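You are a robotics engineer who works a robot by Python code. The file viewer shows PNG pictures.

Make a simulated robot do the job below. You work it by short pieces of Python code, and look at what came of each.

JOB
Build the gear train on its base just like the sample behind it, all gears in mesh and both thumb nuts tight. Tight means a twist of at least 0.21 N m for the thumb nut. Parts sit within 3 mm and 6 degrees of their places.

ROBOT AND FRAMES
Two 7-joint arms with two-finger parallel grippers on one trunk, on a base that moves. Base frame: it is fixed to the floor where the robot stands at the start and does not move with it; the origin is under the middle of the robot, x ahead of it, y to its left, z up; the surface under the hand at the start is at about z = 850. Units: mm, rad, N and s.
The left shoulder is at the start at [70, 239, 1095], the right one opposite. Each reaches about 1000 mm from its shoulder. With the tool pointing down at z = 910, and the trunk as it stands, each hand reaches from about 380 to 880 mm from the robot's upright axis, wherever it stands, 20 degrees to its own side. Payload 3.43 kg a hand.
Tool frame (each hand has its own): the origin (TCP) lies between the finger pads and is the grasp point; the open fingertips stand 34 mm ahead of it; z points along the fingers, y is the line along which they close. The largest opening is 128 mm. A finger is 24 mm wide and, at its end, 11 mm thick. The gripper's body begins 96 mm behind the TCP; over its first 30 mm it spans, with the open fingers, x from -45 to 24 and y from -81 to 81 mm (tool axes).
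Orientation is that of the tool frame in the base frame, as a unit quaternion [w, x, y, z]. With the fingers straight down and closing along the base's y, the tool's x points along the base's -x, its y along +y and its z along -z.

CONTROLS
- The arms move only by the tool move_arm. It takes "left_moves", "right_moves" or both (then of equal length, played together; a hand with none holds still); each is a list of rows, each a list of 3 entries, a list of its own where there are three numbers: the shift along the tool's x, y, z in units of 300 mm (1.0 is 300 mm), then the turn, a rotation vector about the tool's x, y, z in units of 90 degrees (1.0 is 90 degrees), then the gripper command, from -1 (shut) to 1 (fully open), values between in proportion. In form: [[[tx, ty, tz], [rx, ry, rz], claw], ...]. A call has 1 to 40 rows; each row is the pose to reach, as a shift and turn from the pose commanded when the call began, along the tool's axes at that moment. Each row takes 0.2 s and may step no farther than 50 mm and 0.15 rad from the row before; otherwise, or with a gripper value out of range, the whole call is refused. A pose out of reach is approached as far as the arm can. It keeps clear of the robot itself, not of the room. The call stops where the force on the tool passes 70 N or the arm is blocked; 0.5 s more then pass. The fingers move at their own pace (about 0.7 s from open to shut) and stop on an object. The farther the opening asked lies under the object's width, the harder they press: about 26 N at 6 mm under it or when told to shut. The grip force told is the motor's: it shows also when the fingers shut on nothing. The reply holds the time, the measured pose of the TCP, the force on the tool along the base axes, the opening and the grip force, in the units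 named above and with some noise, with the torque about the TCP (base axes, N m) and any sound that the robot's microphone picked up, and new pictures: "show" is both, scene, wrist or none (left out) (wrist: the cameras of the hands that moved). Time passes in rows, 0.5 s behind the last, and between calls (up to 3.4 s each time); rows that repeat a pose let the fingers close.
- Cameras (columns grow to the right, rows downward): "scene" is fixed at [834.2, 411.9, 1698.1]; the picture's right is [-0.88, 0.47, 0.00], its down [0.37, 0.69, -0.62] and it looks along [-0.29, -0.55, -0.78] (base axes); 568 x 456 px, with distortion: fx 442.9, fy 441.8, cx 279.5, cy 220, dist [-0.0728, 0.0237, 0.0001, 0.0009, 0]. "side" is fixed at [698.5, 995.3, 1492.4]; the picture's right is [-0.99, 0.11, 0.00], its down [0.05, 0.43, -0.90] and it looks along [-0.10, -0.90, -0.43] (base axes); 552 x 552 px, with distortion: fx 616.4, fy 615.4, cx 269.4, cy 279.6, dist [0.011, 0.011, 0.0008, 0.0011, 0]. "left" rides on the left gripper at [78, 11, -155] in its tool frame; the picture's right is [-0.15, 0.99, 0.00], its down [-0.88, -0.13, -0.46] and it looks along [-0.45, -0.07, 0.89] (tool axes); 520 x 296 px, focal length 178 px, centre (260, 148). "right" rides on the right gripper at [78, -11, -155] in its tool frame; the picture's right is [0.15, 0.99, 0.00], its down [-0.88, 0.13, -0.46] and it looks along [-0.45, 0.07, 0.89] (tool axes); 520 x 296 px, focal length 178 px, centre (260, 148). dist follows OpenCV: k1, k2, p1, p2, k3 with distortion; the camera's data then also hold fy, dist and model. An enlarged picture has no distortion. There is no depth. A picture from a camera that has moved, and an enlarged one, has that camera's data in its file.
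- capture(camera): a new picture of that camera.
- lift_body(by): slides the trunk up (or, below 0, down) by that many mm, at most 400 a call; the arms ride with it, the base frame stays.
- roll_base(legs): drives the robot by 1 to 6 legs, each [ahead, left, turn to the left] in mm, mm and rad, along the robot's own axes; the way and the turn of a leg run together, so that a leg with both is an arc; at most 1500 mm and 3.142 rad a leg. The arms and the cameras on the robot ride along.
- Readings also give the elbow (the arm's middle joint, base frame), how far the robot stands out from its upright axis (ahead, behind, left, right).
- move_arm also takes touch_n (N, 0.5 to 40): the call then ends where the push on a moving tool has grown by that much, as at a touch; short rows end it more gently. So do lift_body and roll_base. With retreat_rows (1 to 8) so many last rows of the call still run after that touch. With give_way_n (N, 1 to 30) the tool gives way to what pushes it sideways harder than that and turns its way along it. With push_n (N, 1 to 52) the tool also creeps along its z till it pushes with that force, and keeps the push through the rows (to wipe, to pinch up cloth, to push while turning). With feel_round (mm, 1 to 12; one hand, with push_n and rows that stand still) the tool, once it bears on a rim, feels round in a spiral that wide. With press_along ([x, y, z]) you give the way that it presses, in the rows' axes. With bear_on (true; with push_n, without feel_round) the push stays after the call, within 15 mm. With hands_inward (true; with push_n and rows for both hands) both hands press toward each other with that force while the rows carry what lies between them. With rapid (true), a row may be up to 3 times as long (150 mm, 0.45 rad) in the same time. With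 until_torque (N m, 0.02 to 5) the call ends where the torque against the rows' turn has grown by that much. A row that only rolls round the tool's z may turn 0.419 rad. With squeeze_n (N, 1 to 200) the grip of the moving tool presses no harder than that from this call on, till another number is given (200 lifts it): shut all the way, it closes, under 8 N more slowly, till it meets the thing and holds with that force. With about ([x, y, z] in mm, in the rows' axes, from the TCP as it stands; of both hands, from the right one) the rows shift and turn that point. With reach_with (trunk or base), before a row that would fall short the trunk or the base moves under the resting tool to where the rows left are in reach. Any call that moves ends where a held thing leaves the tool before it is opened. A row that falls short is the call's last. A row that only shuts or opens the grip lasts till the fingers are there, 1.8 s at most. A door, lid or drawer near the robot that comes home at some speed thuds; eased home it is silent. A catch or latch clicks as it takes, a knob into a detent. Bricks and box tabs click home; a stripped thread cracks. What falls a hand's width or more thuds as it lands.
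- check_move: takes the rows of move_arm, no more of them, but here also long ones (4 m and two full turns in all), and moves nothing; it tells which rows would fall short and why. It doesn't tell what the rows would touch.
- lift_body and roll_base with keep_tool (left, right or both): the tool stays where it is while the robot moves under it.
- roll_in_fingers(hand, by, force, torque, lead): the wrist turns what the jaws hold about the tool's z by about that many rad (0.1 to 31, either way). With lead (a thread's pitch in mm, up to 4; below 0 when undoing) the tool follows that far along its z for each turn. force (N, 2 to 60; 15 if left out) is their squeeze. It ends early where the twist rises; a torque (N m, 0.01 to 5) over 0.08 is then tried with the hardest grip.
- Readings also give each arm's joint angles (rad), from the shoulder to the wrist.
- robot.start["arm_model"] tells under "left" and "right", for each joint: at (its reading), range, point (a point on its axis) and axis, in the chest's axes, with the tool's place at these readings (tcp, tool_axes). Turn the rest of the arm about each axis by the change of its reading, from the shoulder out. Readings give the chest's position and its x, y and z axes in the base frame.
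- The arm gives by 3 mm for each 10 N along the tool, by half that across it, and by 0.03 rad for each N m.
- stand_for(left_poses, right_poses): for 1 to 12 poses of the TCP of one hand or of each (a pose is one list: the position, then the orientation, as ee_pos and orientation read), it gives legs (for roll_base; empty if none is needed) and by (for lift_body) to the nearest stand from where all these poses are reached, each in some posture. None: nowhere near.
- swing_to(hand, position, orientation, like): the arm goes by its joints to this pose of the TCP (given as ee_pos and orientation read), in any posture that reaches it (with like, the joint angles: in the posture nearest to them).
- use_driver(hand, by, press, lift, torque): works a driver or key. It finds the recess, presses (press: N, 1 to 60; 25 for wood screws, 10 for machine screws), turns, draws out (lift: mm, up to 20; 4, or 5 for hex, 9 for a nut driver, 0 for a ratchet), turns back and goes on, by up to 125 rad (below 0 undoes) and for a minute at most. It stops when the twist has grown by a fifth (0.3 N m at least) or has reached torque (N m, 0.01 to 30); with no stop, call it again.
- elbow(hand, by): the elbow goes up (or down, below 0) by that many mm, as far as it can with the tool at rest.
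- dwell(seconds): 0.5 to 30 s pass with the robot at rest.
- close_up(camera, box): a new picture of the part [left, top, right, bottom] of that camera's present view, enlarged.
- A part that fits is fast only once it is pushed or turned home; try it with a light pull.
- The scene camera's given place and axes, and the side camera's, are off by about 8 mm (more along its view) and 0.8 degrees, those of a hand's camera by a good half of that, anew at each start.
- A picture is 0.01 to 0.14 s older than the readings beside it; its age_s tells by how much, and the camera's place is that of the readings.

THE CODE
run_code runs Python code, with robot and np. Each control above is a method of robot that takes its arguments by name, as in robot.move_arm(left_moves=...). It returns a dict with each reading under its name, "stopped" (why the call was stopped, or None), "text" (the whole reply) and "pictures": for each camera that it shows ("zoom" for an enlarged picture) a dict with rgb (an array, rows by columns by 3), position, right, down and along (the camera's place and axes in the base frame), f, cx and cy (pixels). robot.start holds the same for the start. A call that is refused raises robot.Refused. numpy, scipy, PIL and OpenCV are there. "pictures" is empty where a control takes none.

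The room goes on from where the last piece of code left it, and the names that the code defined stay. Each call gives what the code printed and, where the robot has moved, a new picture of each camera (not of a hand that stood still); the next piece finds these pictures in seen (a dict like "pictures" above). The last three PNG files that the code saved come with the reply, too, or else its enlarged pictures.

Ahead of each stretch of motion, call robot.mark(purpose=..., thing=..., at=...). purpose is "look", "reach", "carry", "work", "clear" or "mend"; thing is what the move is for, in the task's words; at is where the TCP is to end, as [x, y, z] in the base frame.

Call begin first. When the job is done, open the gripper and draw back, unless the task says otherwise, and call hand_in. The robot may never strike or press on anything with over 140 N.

Request:
begin()

```text
The code runs in /workdir/runs/start0.
time: 0.0
left_ee_pos: [565.3, 219.6, 1106.8]
left_orientation: [-0.002, -0.001, 1.0, 0.001]
left_contact_force: [-0.7, 0.1, -0.8]
left_moment: [0.02, 0.02, 0.01]
left_gripper_width: 128.2
left_finger_force: 0.1
left_joint angles: [1.822, 0.67, -1.239, 1.726, -1.278, 2.011, -1.988]
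left_elbow: [408.7, 483.6, 1195.4]
right_ee_pos: [494.5, -167.4, 1050.8]
right_orientation: [-0.002, 0.0, 1.0, -0.001]
right_contact_force: [0.3, 0.2, -0.2]
right_moment: [0.01, 0.01, 0.01]
right_gripper_width: 128.1
right_finger_force: 0.1
right_joint angles: [1.648, 0.616, -1.089, 2.021, -1.267, 2.009, -1.655]
right_elbow: [433.8, -464.6, 1136.1]
trunk travel left (down, up): [-575.0, 365.0]
robot x, y, heading: [-0.3, -0.4, 0.002]
stands out: [620.0, 299.0, 564.0, 545.0]
chest position: [6.1, 0.3, 1094.0]
chest axes: [[1.0, 0.0, -0.0043], [0.0, 1.0, -0.0001], [0.0043, 0.0001, 1.0]]
at 0 s; pictures: scene, right, left, side
```

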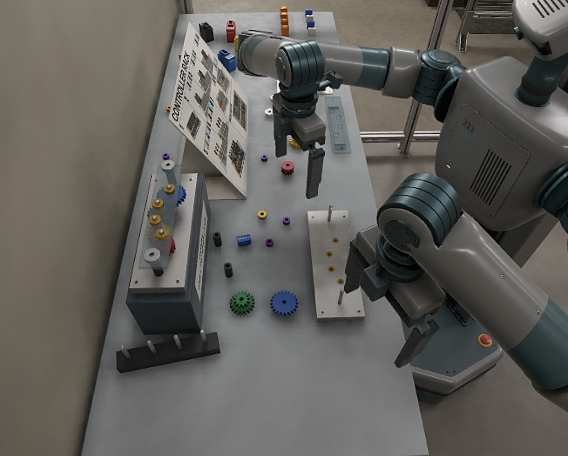

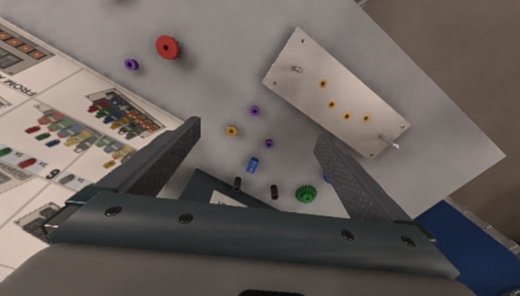

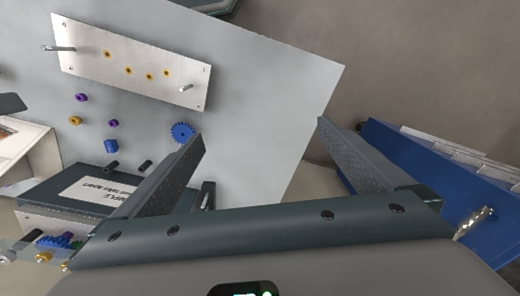

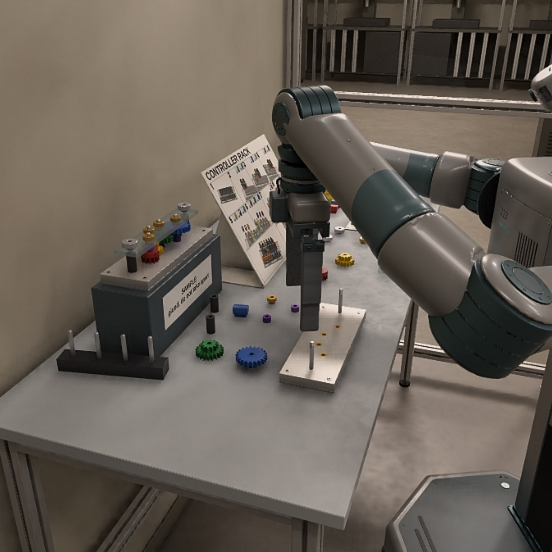

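```python
from PIL import Image
import os
print(os.getcwd())
print(robot.start.keys())
def save(p,name,scale=1):
    im=Image.fromarray(p['rgb'] if isinstance(p,dict) else p)
    if scale!=1: im=im.resize((int(im.width*scale),int(im.height*scale)),Image.LANCZOS)
    im.save(name)
Z={}
def zoom(cam,box,name):
    r=robot.close_up(camera=cam,box=box)
    p=r['pictures']['zoom']; Z[name]=p; save(p,name+'.png'); print(name,p['rgb'].shape,p['f'],p['cx'],p['cy'])
    return p
zoom('side',[100,190,220,300],'a1')
zoom('scene',[115,160,215,290],'a2')
zoom('scene',[200,190,380,340],'a3')
print(robot.start['arm_model'])
```

```text
/workdir/runs/start0
dict_keys(['stopped', 'text', 'time', 'left_ee_pos', 'left_orientation', 'left_contact_force', 'left_moment', 'left_gripper_width', 'left_finger_force', 'left_joint angles', 'left_elbow', 'right_ee_pos', 'right_orientation', 'right_contact_force', 'right_moment', 'right_gripper_width', 'right_finger_force', 'right_joint angles', 'right_elbow', 'trunk travel left (down, up)', 'robot x, y, heading', 'stands out', 'chest position', 'chest axes', 'pictures', 'arm_model'])
a1 (552, 552, 3) 2835.5 779.3 435.4
a2 (453, 568, 3) 1520.9 680.8 209.1
a3 (453, 568, 3) 1325.2 252.2 90.1
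{'left': {'at': [1.82247, 0.67108, -1.23849, 1.72596, -1.27776, 2.01044, -1.98706], 'range': [[-1.15192, 2.96706], [-0.40143, 2.56563], [-2.56563, 2.56563], [0.03491, 2.51327], [-2.86234, 2.86234], [-2.00713, 2.00713], [-3.00197, 3.00197]], 'point': [[65.3, 163.1, 0.7], [65.3, 239.3, 0.7], [162.7, 319.2, 26.2], [405.8, 481.5, 100.8], [471.8, 408.7, 155.6], [554.9, 219.2, 253.6], [555.3, 219.2, 198.6]], 'axis': [[0.0, -1.0, -0.0001], [-0.2531, -0.0001, 0.9674], [-0.7577, -0.6218, -0.1983], [0.4355, -0.2554, -0.8632], [-0.3631, 0.8276, -0.4281], [0.9144, 0.4048, 0.0069], [-0.0074, -0.0003, 1.0]], 'slides': [False, False, False, False, False, False, False], 'tcp': [556.7, 219.3, 17.6], 'tool_axes': [[-1.0, -0.0004, -0.0074], [-0.0004, 1.0, 0.0003], [0.0074, 0.0003, -1.0]]}, 'right': {'at': [1.64742, 0.61662, -1.08856, 2.02022, -1.26659, 2.0094, -1.65457], 'range': [[-1.15192, 2.96706], [-0.40143, 2.56563], [-2.56563, 2.56563], [0.03491, 2.51327], [-2.86234, 2.86234], [-2.00713, 2.00713], [-3.00197, 3.00197]], 'point': [[65.3, -163.4, 0.6], [65.3, -239.6, 0.6], [169.8, -313.9, 9.1], [429.1, -463.8, 45.2], [467.6, -373.3, 100.1], [484.3, -166.8, 197.4], [484.7, -166.8, 142.4]], 'axis': [[0.0, -1.0, -0.0001], [0.0808, 0.0001, -0.9967], [0.8131, -0.5783, 0.0658], [-0.3389, -0.3785, 0.8613], [0.0729, 0.9022, 0.4251], [-0.9964, 0.084, -0.0074], [0.0074, -0.0002, -1.0]], 'slides': [False, False, False, False, False, False, False], 'tcp': [486.1, -166.9, -38.6], 'tool_axes': [[-1.0, 0.0004, -0.0074], [0.0004, 1.0, -0.0002], [0.0074, -0.0002, -1.0]]}}
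at 0 s; pictures: a1.png, a2.png, a3.png
```

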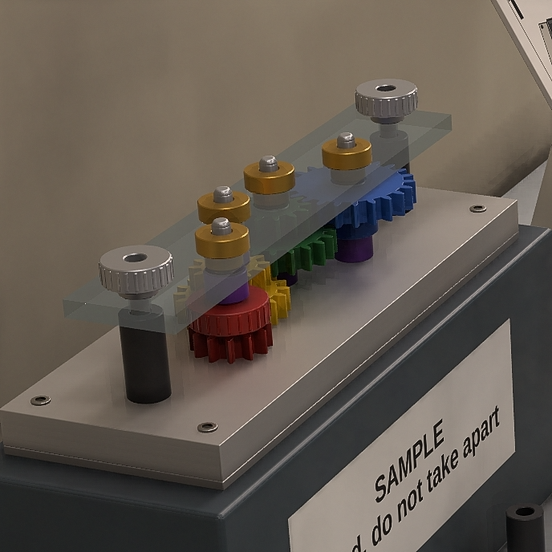

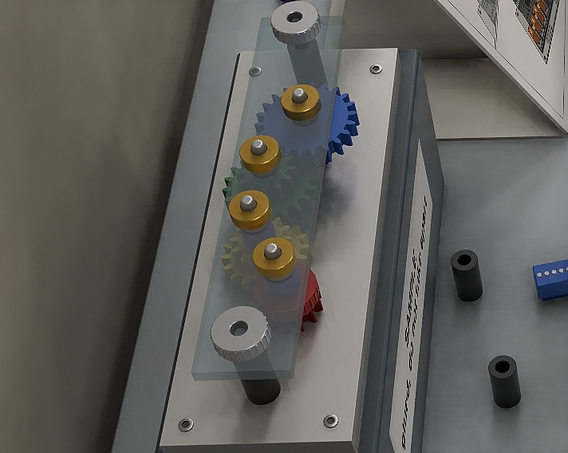

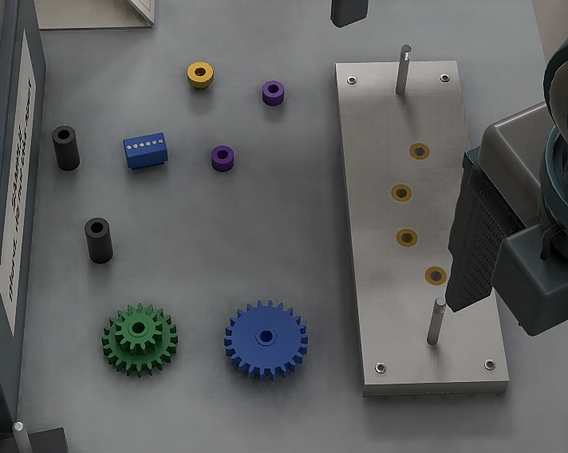

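```python
zoom('scene',[240,80,370,190],'a1')
zoom('side',[300,190,400,290],'a2')
zoom('side',[45,300,185,400],'a3')
```

```text
a1 (453, 568, 3) 1797.0 179.5 575.0
a2 (552, 552, 3) 3397.0 -167.7 494.5
a3 (552, 552, 3) 2431.8 884.6 -1.9
at 0 s; pictures: a1.png, a2.png, a3.png
```

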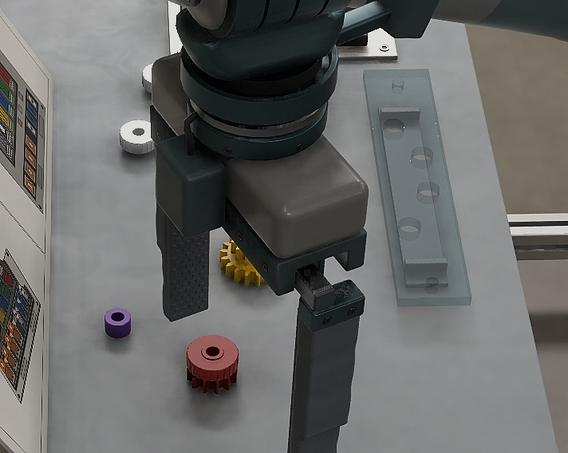

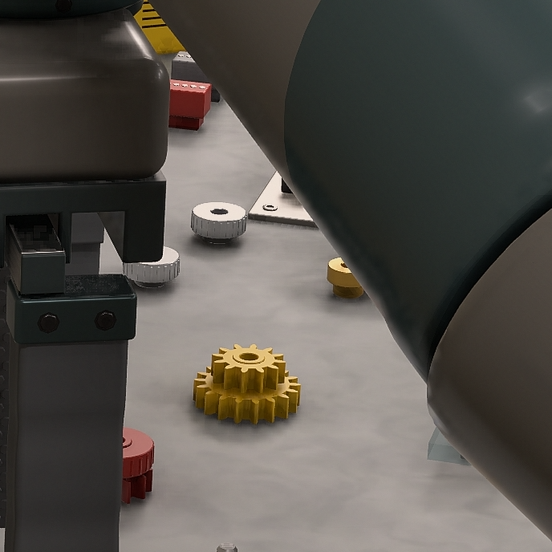

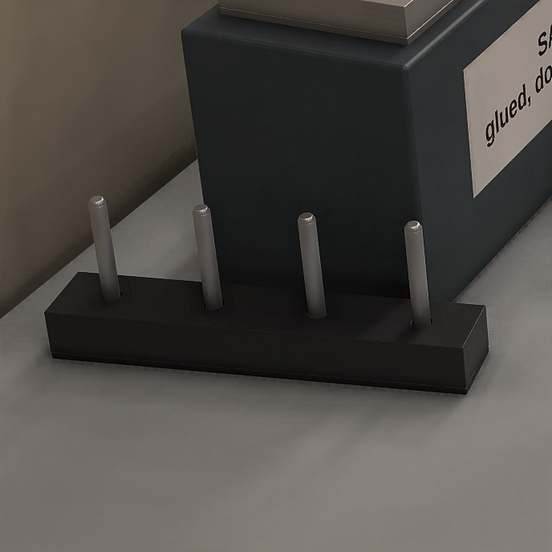

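```python
zoom('side',[130,205,200,275],'b1')
zoom('left',[0,190,110,296],'b2')
zoom('side',[185,280,305,380],'b3')
```

```text
b1 (552, 552, 3) 4849.6 1097.5 588.0
b2 (296, 520, 3) 496.0 726.0 -117.3
b3 (552, 552, 3) 2835.5 388.2 43.8
at 0 s; pictures: b1.png, b2.png, b3.png
```

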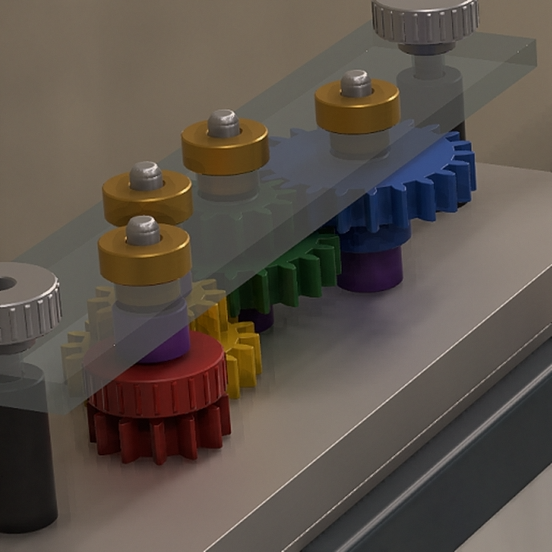

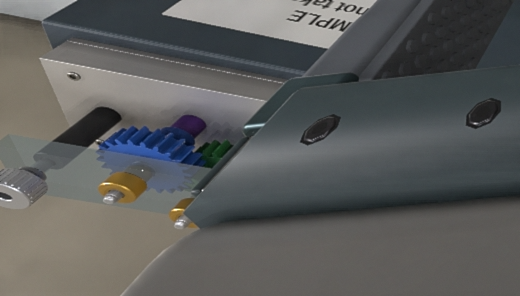

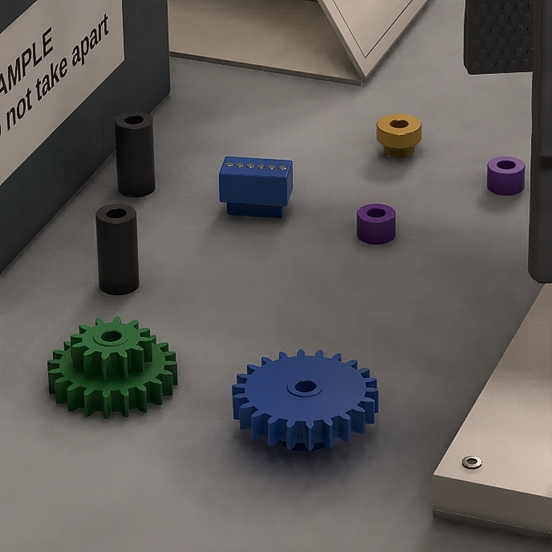

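```python
zoom('scene',[140,80,240,190],'a1')
zoom('scene',[170,0,350,110],'a2')
zoom('right',[0,0,260,148],'a3')
```

```text
a1 (453, 568, 3) 1787.2 649.6 574.7
a2 (453, 568, 3) 1368.9 346.1 746.1
a3 (296, 520, 3) 355.2 520.0 296.0
at 0 s; pictures: a1.png, a2.png, a3.png
```

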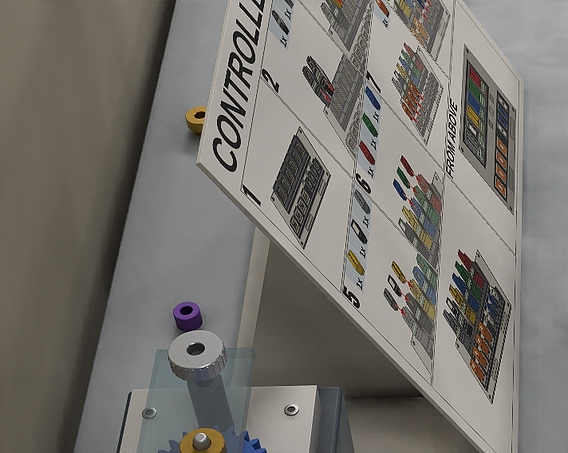

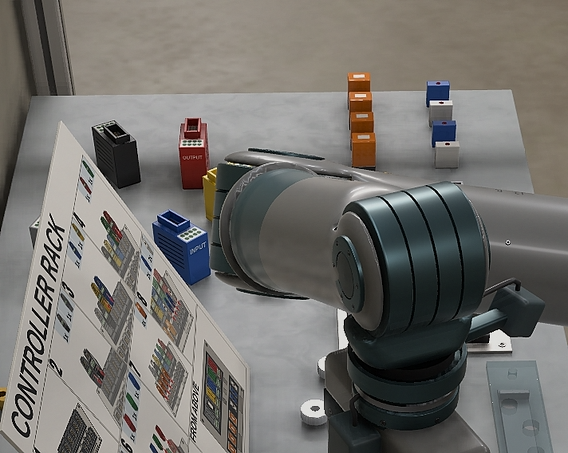

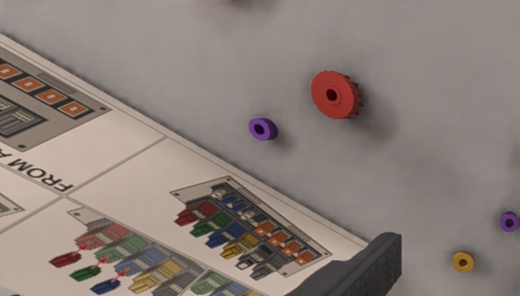

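```python
zoom('right',[250,10,430,170],'a1')
zoom('left',[30,0,230,130],'a2')
zoom('left',[0,80,200,230],'a3')
```

```text
a1 (296, 520, 3) 328.6 112.0 255.3
a2 (296, 520, 3) 404.4 556.0 337.0
a3 (296, 520, 3) 350.5 513.1 134.2
at 0 s; pictures: a1.png, a2.png, a3.png
```

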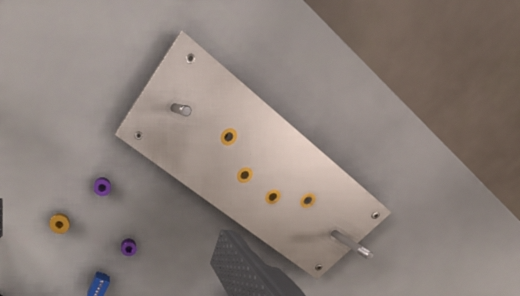

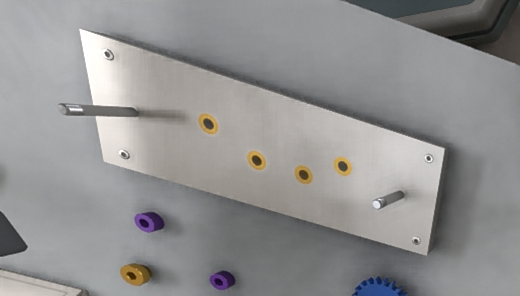

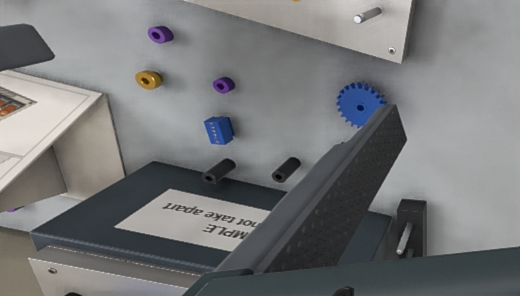

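```python
import cv2
from scipy.spatial.transform import Rotation as Rot
from scipy.optimize import least_squares
np.set_printoptions(precision=3,suppress=True,linewidth=160)
for k,p in robot.start['pictures'].items():
    print(k,{a:b for a,b in p.items() if a!='rgb'})
print({a:b for a,b in Z['a1'].items() if a!='rgb'})
def camR(p): return np.array([p['right'],p['down'],p['along']],float)
def ray(p,u,v):
    fx=p['f']; fy=p.get('fy',fx) or fx
    if p.get('dist') is not None:
        K=np.array([[fx,0,p['cx']],[0,fy,p['cy']],[0,0,1]],float)
        x,y=cv2.undistortPoints(np.array([[[u,v]]],float),K,np.array(p['dist'],float))[0,0]
    else: x,y=(u-p['cx'])/fx,(v-p['cy'])/fy
    d=camR(p).T@np.array([x,y,1.]); return np.array(p['position'],float),d/np.linalg.norm(d)
def onz(p,u,v,z):
    o,d=ray(p,u,v); return o+d*(z-o[2])/d[2]
def proj(p,X):
    X=np.atleast_2d(np.array(X,float)); c=(X-np.array(p['position']))@camR(p).T
    fx=p['f']; fy=p.get('fy',fx) or fx
    x=c[:,0]/c[:,2]; y=c[:,1]/c[:,2]
    if p.get('dist') is not None:
        k1,k2,p1,p2,k3=p['dist']; r2=x*x+y*y; s=1+k1*r2+k2*r2*r2+k3*r2**3
        x,y=x*s+2*p1*x*y+p2*(r2+2*x*x), y*s+p1*(r2+2*y*y)+2*p2*x*y
    return np.stack([fx*x+p['cx'],fy*y+p['cy']],1)
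def tri(obs):
    A=np.zeros((3,3));b=np.zeros(3);rs=[]
    for p,u,v in obs:
        o,d=ray(p,u,v); M=np.eye(3)-np.outer(d,d); A+=M;b+=M@o; rs.append((o,M))
    X=np.linalg.solve(A,b); return X,[round(float(np.linalg.norm(M@(X-o))),1) for o,M in rs]
S0=robot.start['pictures']
sc=S0['scene'];sd=S0['side']
for n,(u,v,z) in dict(blue=(284,303,870),green=(242,302,860),sl1=(228,265,880),sl2=(217,235,880),p1=(269,242,860),p2=(286,220,860),b1=(262,214,860),red=(287,166,870),p3=(264,157,860),p4=(166,156,860),b3=(169,108,860),post1=(330,207,920),post2=(342,291,920),plate=(337,125,880),nut=(268,111,860),sample=(157,218,1030),pin1=(122,348,920),pin4=(202,333,920)).items():
    print(n,onz(sc,u,v,z))
```

```text
scene {'position': array([ 834.2,  411.9, 1698.1]), 'right': array([-0.883,  0.469,  0.   ]), 'down': array([ 0.367,  0.692, -0.622]), 'along': array([-0.292, -0.549, -0.783]), 'f': 442.9, 'cx': 279.5, 'cy': 220.0, 'fy': 441.8, 'dist': array([-0.073,  0.024,  0.   ,  0.001,  0.   ]), 'model': 'radial', 'age_s': 0.117}
right {'position': array([ 416.9, -178.4, 1206.9]), 'right': array([-0.146,  0.989,  0.001]), 'down': array([0.881, 0.13 , 0.455]), 'along': array([ 0.45 ,  0.067, -0.89 ]), 'f': 177.6, 'cx': 260.0, 'cy': 148.0, 'age_s': 0.027}
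left {'position': array([ 489.1,  231.5, 1260.9]), 'right': array([ 0.146,  0.989, -0.001]), 'down': array([ 0.881, -0.13 ,  0.455]), 'along': array([ 0.45 , -0.068, -0.89 ]), 'f': 177.6, 'cx': 260.0, 'cy': 148.0, 'age_s': 0.033}
side {'position': array([ 698.5,  995.3, 1492.4]), 'right': array([-0.994,  0.108,  0.   ]), 'down': array([ 0.046,  0.427, -0.903]), 'along': array([-0.097, -0.898, -0.429]), 'f': 616.4, 'cx': 269.4, 'cy': 279.6, 'fy': 615.4, 'dist': array([0.011, 0.011, 0.001, 0.001, 0.   ]), 'model': 'radial', 'age_s': 0.083}
{'position': array([ 416.9, -178.4, 1206.9]), 'right': array([-0.146,  0.989,  0.001]), 'down': array([0.881, 0.13 , 0.455]), 'along': array([ 0.45 ,  0.067, -0.89 ]), 'f': 328.6, 'cx': 112.0, 'cy': 255.3, 'age_s': 0.027}
blue [621.218  31.029 870.   ]
green [695.905 -17.154 860.   ]
sl1 [ 687.912 -103.324  880.   ]
sl2 [ 677.116 -190.151  880.   ]
p1 [ 574.226 -129.335  860.   ]
p2 [ 508.077 -168.32   860.   ]
b1 [ 550.897 -212.323  860.   ]
red [ 422.293 -320.946  870.   ]
p3 [ 456.034 -389.946  860.   ]
p4 [ 692.006 -521.292  860.   ]
b3 [ 614.861 -722.11   860.   ]
post1 [ 423.847 -112.932  920.   ]
post2 [519.303  84.941 920.   ]
plate [ 221.143 -391.568  880.   ]
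nut [ 354.859 -564.338  860.   ]
sample [ 793.373 -172.735 1030.   ]
pin1 [943.253  -3.033 920.   ]
pin4 [800.04   37.691 920.   ]
at 0 s; pictures: none, as the robot has not moved
```

```python
import time
SIZE={'scene':(568,456),'side':(552,552),'left':(520,296),'right':(520,296)}
def cu(cam,box):
    return robot.close_up(camera=cam,box=[float(b) for b in box])['pictures']['zoom']
t=time.time()
p=cu('scene',[300,200,300+568/6,200+456/6]); print({a:b for a,b in p.items() if a!='rgb'},p['rgb'].shape,time.time()-t)
p=cu('left',[50,10,50+520/6,10+296/6]); print({a:b for a,b in p.items() if a!='rgb'},p['rgb'].shape,time.time()-t)
p=cu('side',[300,200,392,292]); print({a:b for a,b in p.items() if a!='rgb'},p['rgb'].shape,time.time()-t)
```

```text
{'position': array([ 834.2,  411.9, 1698.1]), 'right': array([-0.883,  0.469,  0.   ]), 'down': array([ 0.367,  0.692, -0.622]), 'along': array([-0.292, -0.549, -0.783]), 'f': 2618.6, 'cx': -119.1, 'cy': 119.2, 'age_s': 0.117} (453, 568, 3) 0.6575708389282227
{'position': array([ 489.1,  231.5, 1260.9]), 'right': array([ 0.146,  0.989, -0.001]), 'down': array([ 0.881, -0.13 ,  0.455]), 'along': array([ 0.45 , -0.068, -0.89 ]), 'f': 1065.3, 'cx': 1259.5, 'cy': 827.8, 'age_s': 0.033} (296, 520, 3) 0.9752712249755859
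{'position': array([ 698.5,  995.3, 1492.4]), 'right': array([-0.994,  0.108,  0.   ]), 'down': array([ 0.046,  0.427, -0.903]), 'along': array([-0.097, -0.898, -0.429]), 'f': 3693.3, 'cx': -182.5, 'cy': 477.8, 'age_s': 0.083} (552, 552, 3) 1.5886790752410889
at 0 s; pictures: 017_zoom.png, 018_zoom.png, 019_zoom.png
```

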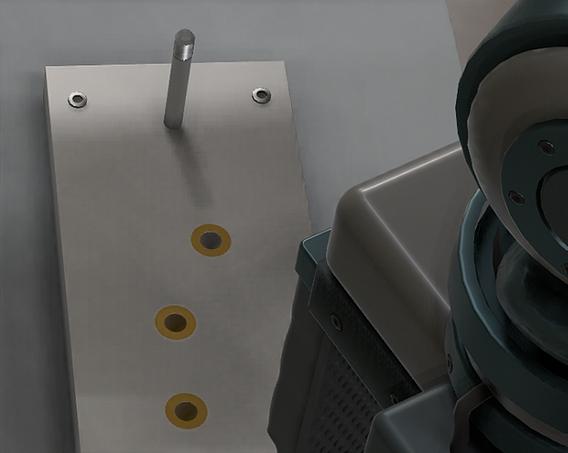

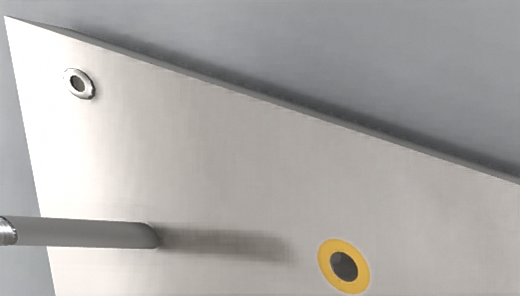

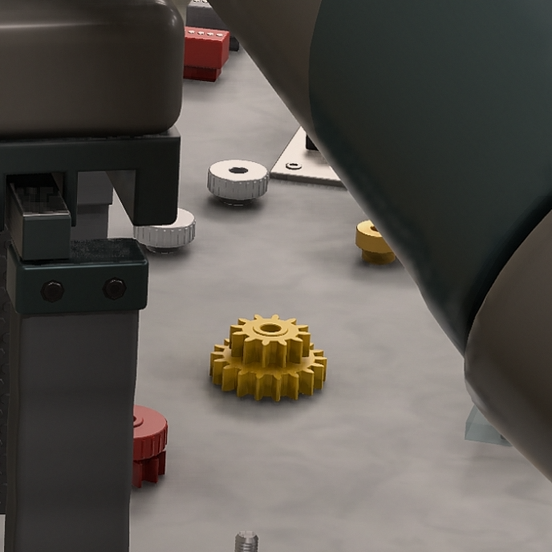

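```python
from PIL import ImageDraw
import glob,pickle
def mosaic(cam,box,mag=6):
    W,H=SIZE[cam]; w,h=W/mag,H/mag
    l,t,r,b=box
    nx=max(1,int(np.ceil((r-l-w)/(w*0.9)))+1); ny=max(1,int(np.ceil((b-t-h)/(h*0.9)))+1)
    xs=np.linspace(l,r-w,nx) if nx>1 else [(l+r-w)/2]; ys=np.linspace(t,b-h,ny) if ny>1 else [(t+b-h)/2]
    tiles=[]
    for y in ys:
        for x in xs:
            x=min(max(x,0),W-w); y=min(max(y,0),H-h)
            tiles.append(cu(cam,[x,y,x+w,y+h]))
    if len(tiles)==1: return tiles[0]
    f=float(np.median([q['f'] for q in tiles]))
    x0=min(-q['cx']/q['f'] for q in tiles); x1=max((q['rgb'].shape[1]-q['cx'])/q['f'] for q in tiles)
    y0=min(-q['cy']/q['f'] for q in tiles); y1=max((q['rgb'].shape[0]-q['cy'])/q['f'] for q in tiles)
    cx,cy=-x0*f,-y0*f; OW,OH=int((x1-x0)*f),int((y1-y0)*f)
    acc=np.zeros((OH,OW,3),np.float32); ws=np.zeros((OH,OW),np.float32)
    for q in tiles:
        s=f/q['f']; hh,ww=q['rgb'].shape[:2]
        M=np.array([[s,0,cx-q['cx']*s+0.5*s-0.5],[0,s,cy-q['cy']*s+0.5*s-0.5]])
        wy=np.minimum(np.arange(hh)+1,hh-np.arange(hh))[:,None]; wx=np.minimum(np.arange(ww)+1,ww-np.arange(ww))[None,:]
        wt=(np.minimum(wy,wx).clip(0,30).astype(np.float32))**3
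        wq=cv2.warpAffine(wt,M,(OW,OH)); im=cv2.warpAffine(q['rgb'].astype(np.float32),M,(OW,OH),flags=cv2.INTER_CUBIC,borderMode=cv2.BORDER_REPLICATE)
        acc+=im*wq[...,None]; ws+=wq
    out=dict(tiles[0]); out.update(rgb=(acc/np.maximum(ws,1e-6)[...,None]).clip(0,255).astype(np.uint8),f=f,cx=cx,cy=cy)
    out['position']=np.mean([q['position'] for q in tiles],0)
    return out
def crop(p,box,scale=1,step=None,marks=None,gamma=1.0):
    l,t,r,b=[int(round(x)) for x in box]
    im=Image.fromarray(p['rgb']).crop((l,t,r,b))
    if gamma!=1: im=Image.fromarray((255*(np.array(im)/255.)**gamma).astype(np.uint8))
    im=im.resize((int((r-l)*scale),int((b-t)*scale)),Image.BICUBIC)
    d=ImageDraw.Draw(im)
    if step:
        for x in range(-(-l//step)*step,r,step):
            d.line([((x-l)*scale,0),((x-l)*scale,7)],fill=(255,255,0)); d.text(((x-l)*scale+2,7),str(x),fill=(255,255,0))
        for y in range(-(-t//step)*step,b,step):
            d.line([(0,(y-t)*scale),(7,(y-t)*scale)],fill=(255,255,0)); d.text((9,(y-t)*scale-5),str(y),fill=(255,255,0))
    if marks is not None:
        for u,v in np.atleast_2d(marks):
            x,y=(u-l)*scale,(v-t)*scale
            d.line([(x-4,y),(x+4,y)],fill=(255,0,255)); d.line([(x,y-4),(x,y+4)],fill=(255,0,255))
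    return im
def sheet(ims,name,cols=3):
    w=max(i.width for i in ims);h=max(i.height for i in ims); rows=-(-len(ims)//cols)
    o=Image.new('RGB',(w*min(cols,len(ims)),h*rows))
    for k,i in enumerate(ims): o.paste(i,((k%cols)*w,(k//cols)*h))
    o.save(name)
t=time.time()
M0={}
M0['scene']=mosaic('scene',[100,0,450,390])
M0['side']=mosaic('side',[40,130,420,410])
M0['left']=mosaic('left',[0,0,360,296])
M0['right']=mosaic('right',[90,0,440,240])
print(time.time()-t,{k:v['rgb'].shape for k,v in M0.items()})
for k,v in M0.items(): save(v,'m0_'+k+'.png')
crop(M0['scene'],[0,900,1700,2350],0.8,100).save('a1.png')
crop(M0['left'],[0,0,2160,1776],0.7,100).save('a2.png')
crop(M0['right'],[0,0,2100,1440],0.7,100).save('a3.png')
```

```text
61.56349420547485 {'scene': (2336, 2108, 3), 'side': (1679, 2276, 3), 'left': (1775, 2159, 3), 'right': (1439, 2099, 3)}
at 0 s; pictures: a1.png, a2.png, a3.png
```

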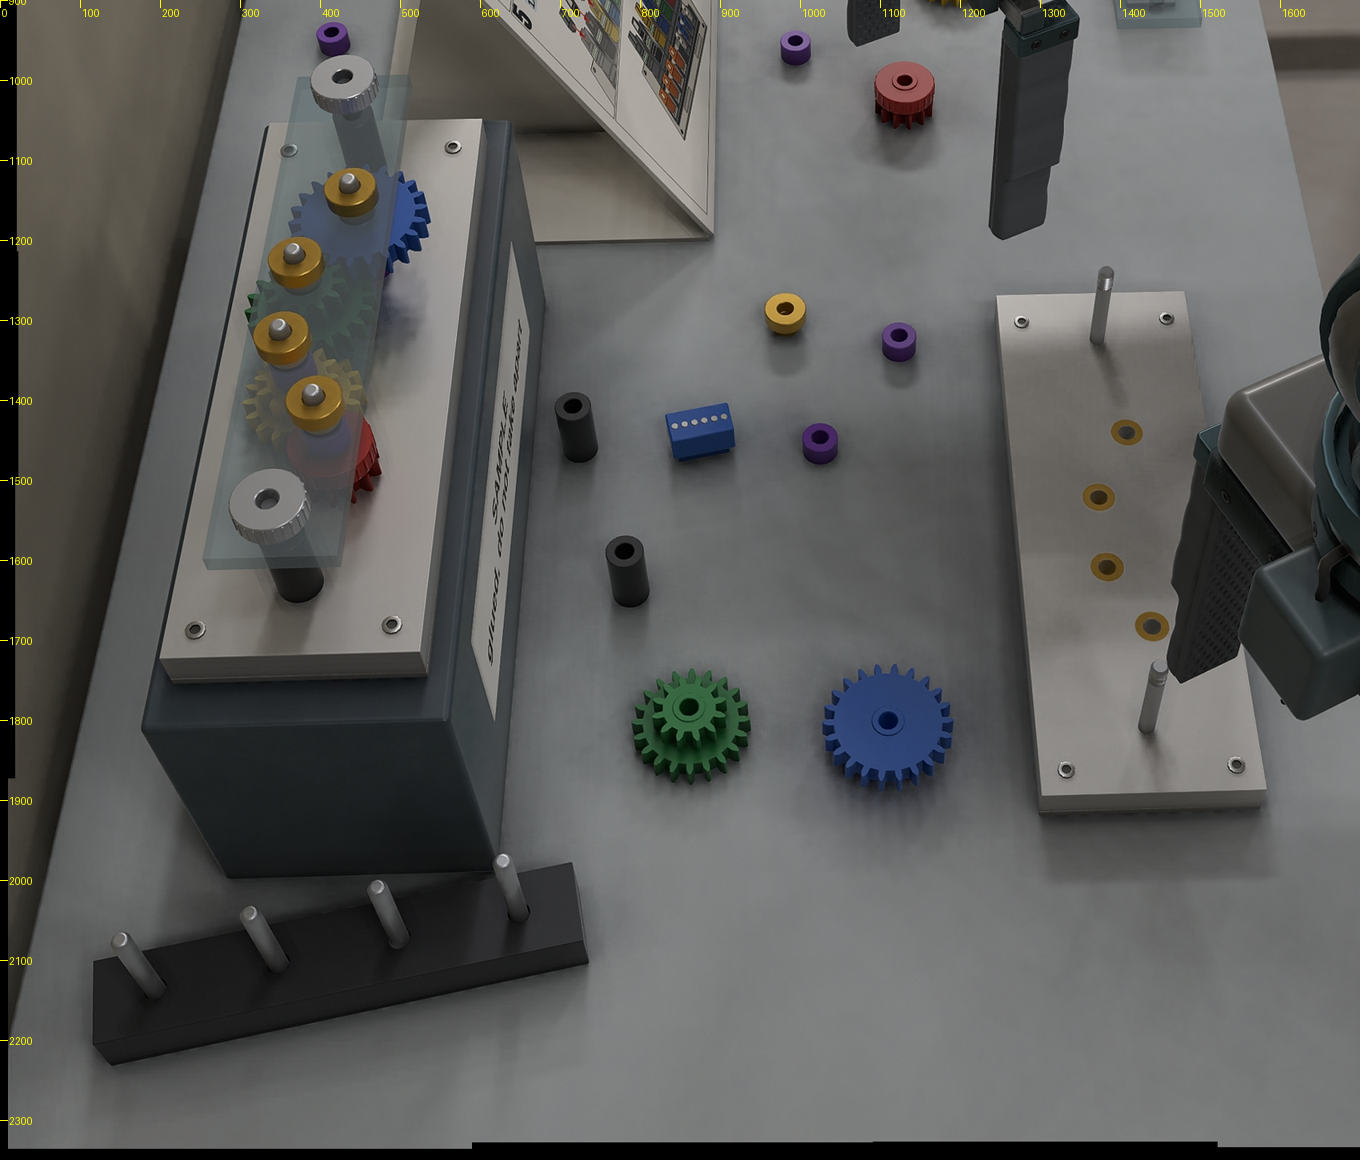

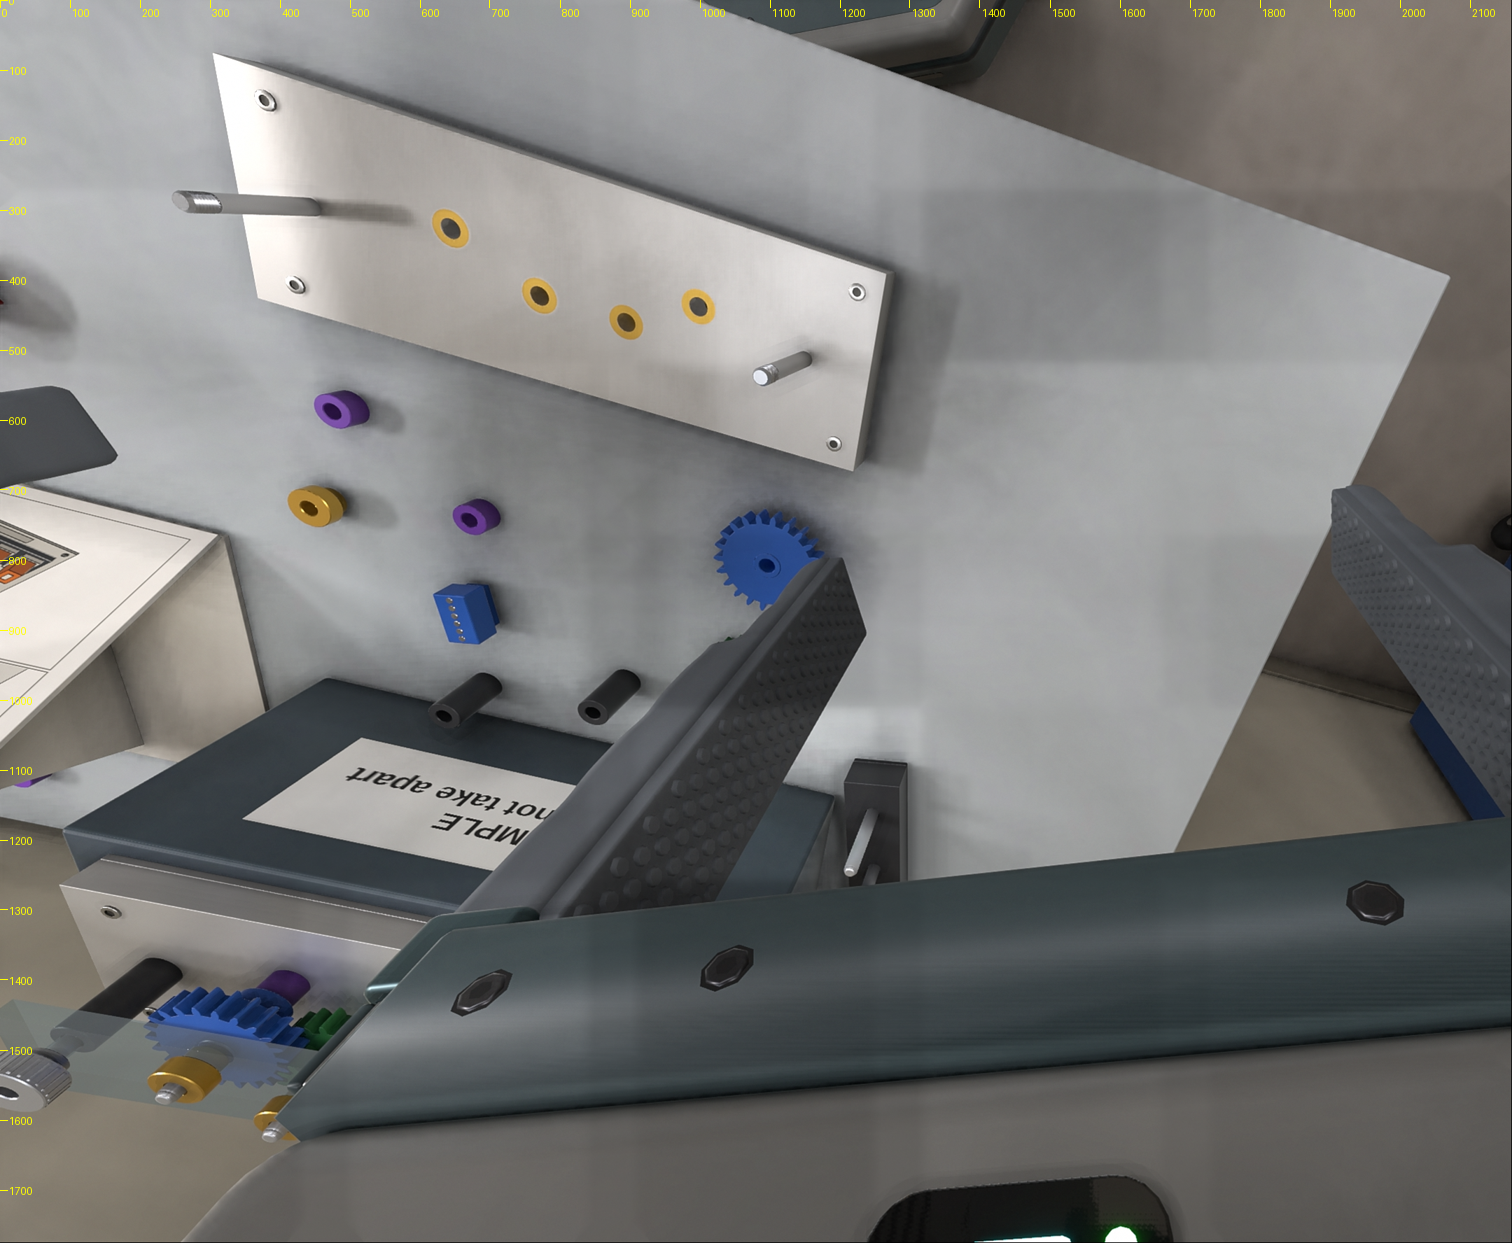

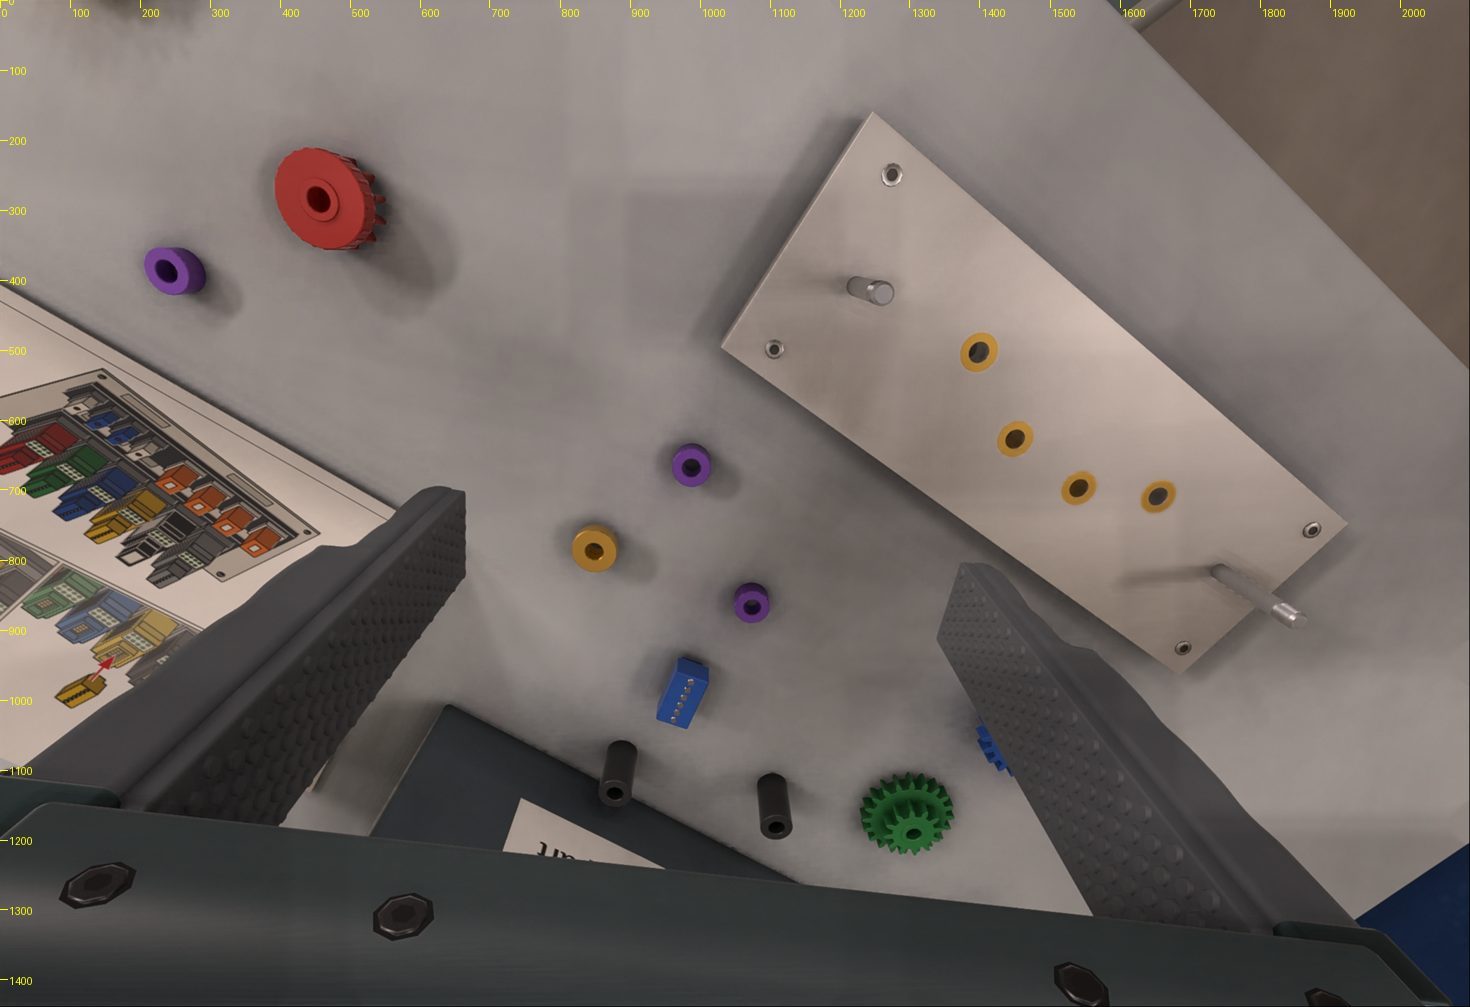

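```python
crop(M0['side'],[0,300,1200,1600],1.0,100).save('a1.png')
crop(M0['side'],[1000,300,2276,1600],1.0,100).save('a2.png')
crop(M0['scene'],[250,0,1750,1250],0.9,100).save('a3.png')
```

```text
at 0 s; pictures: a1.png, a2.png, a3.png
```

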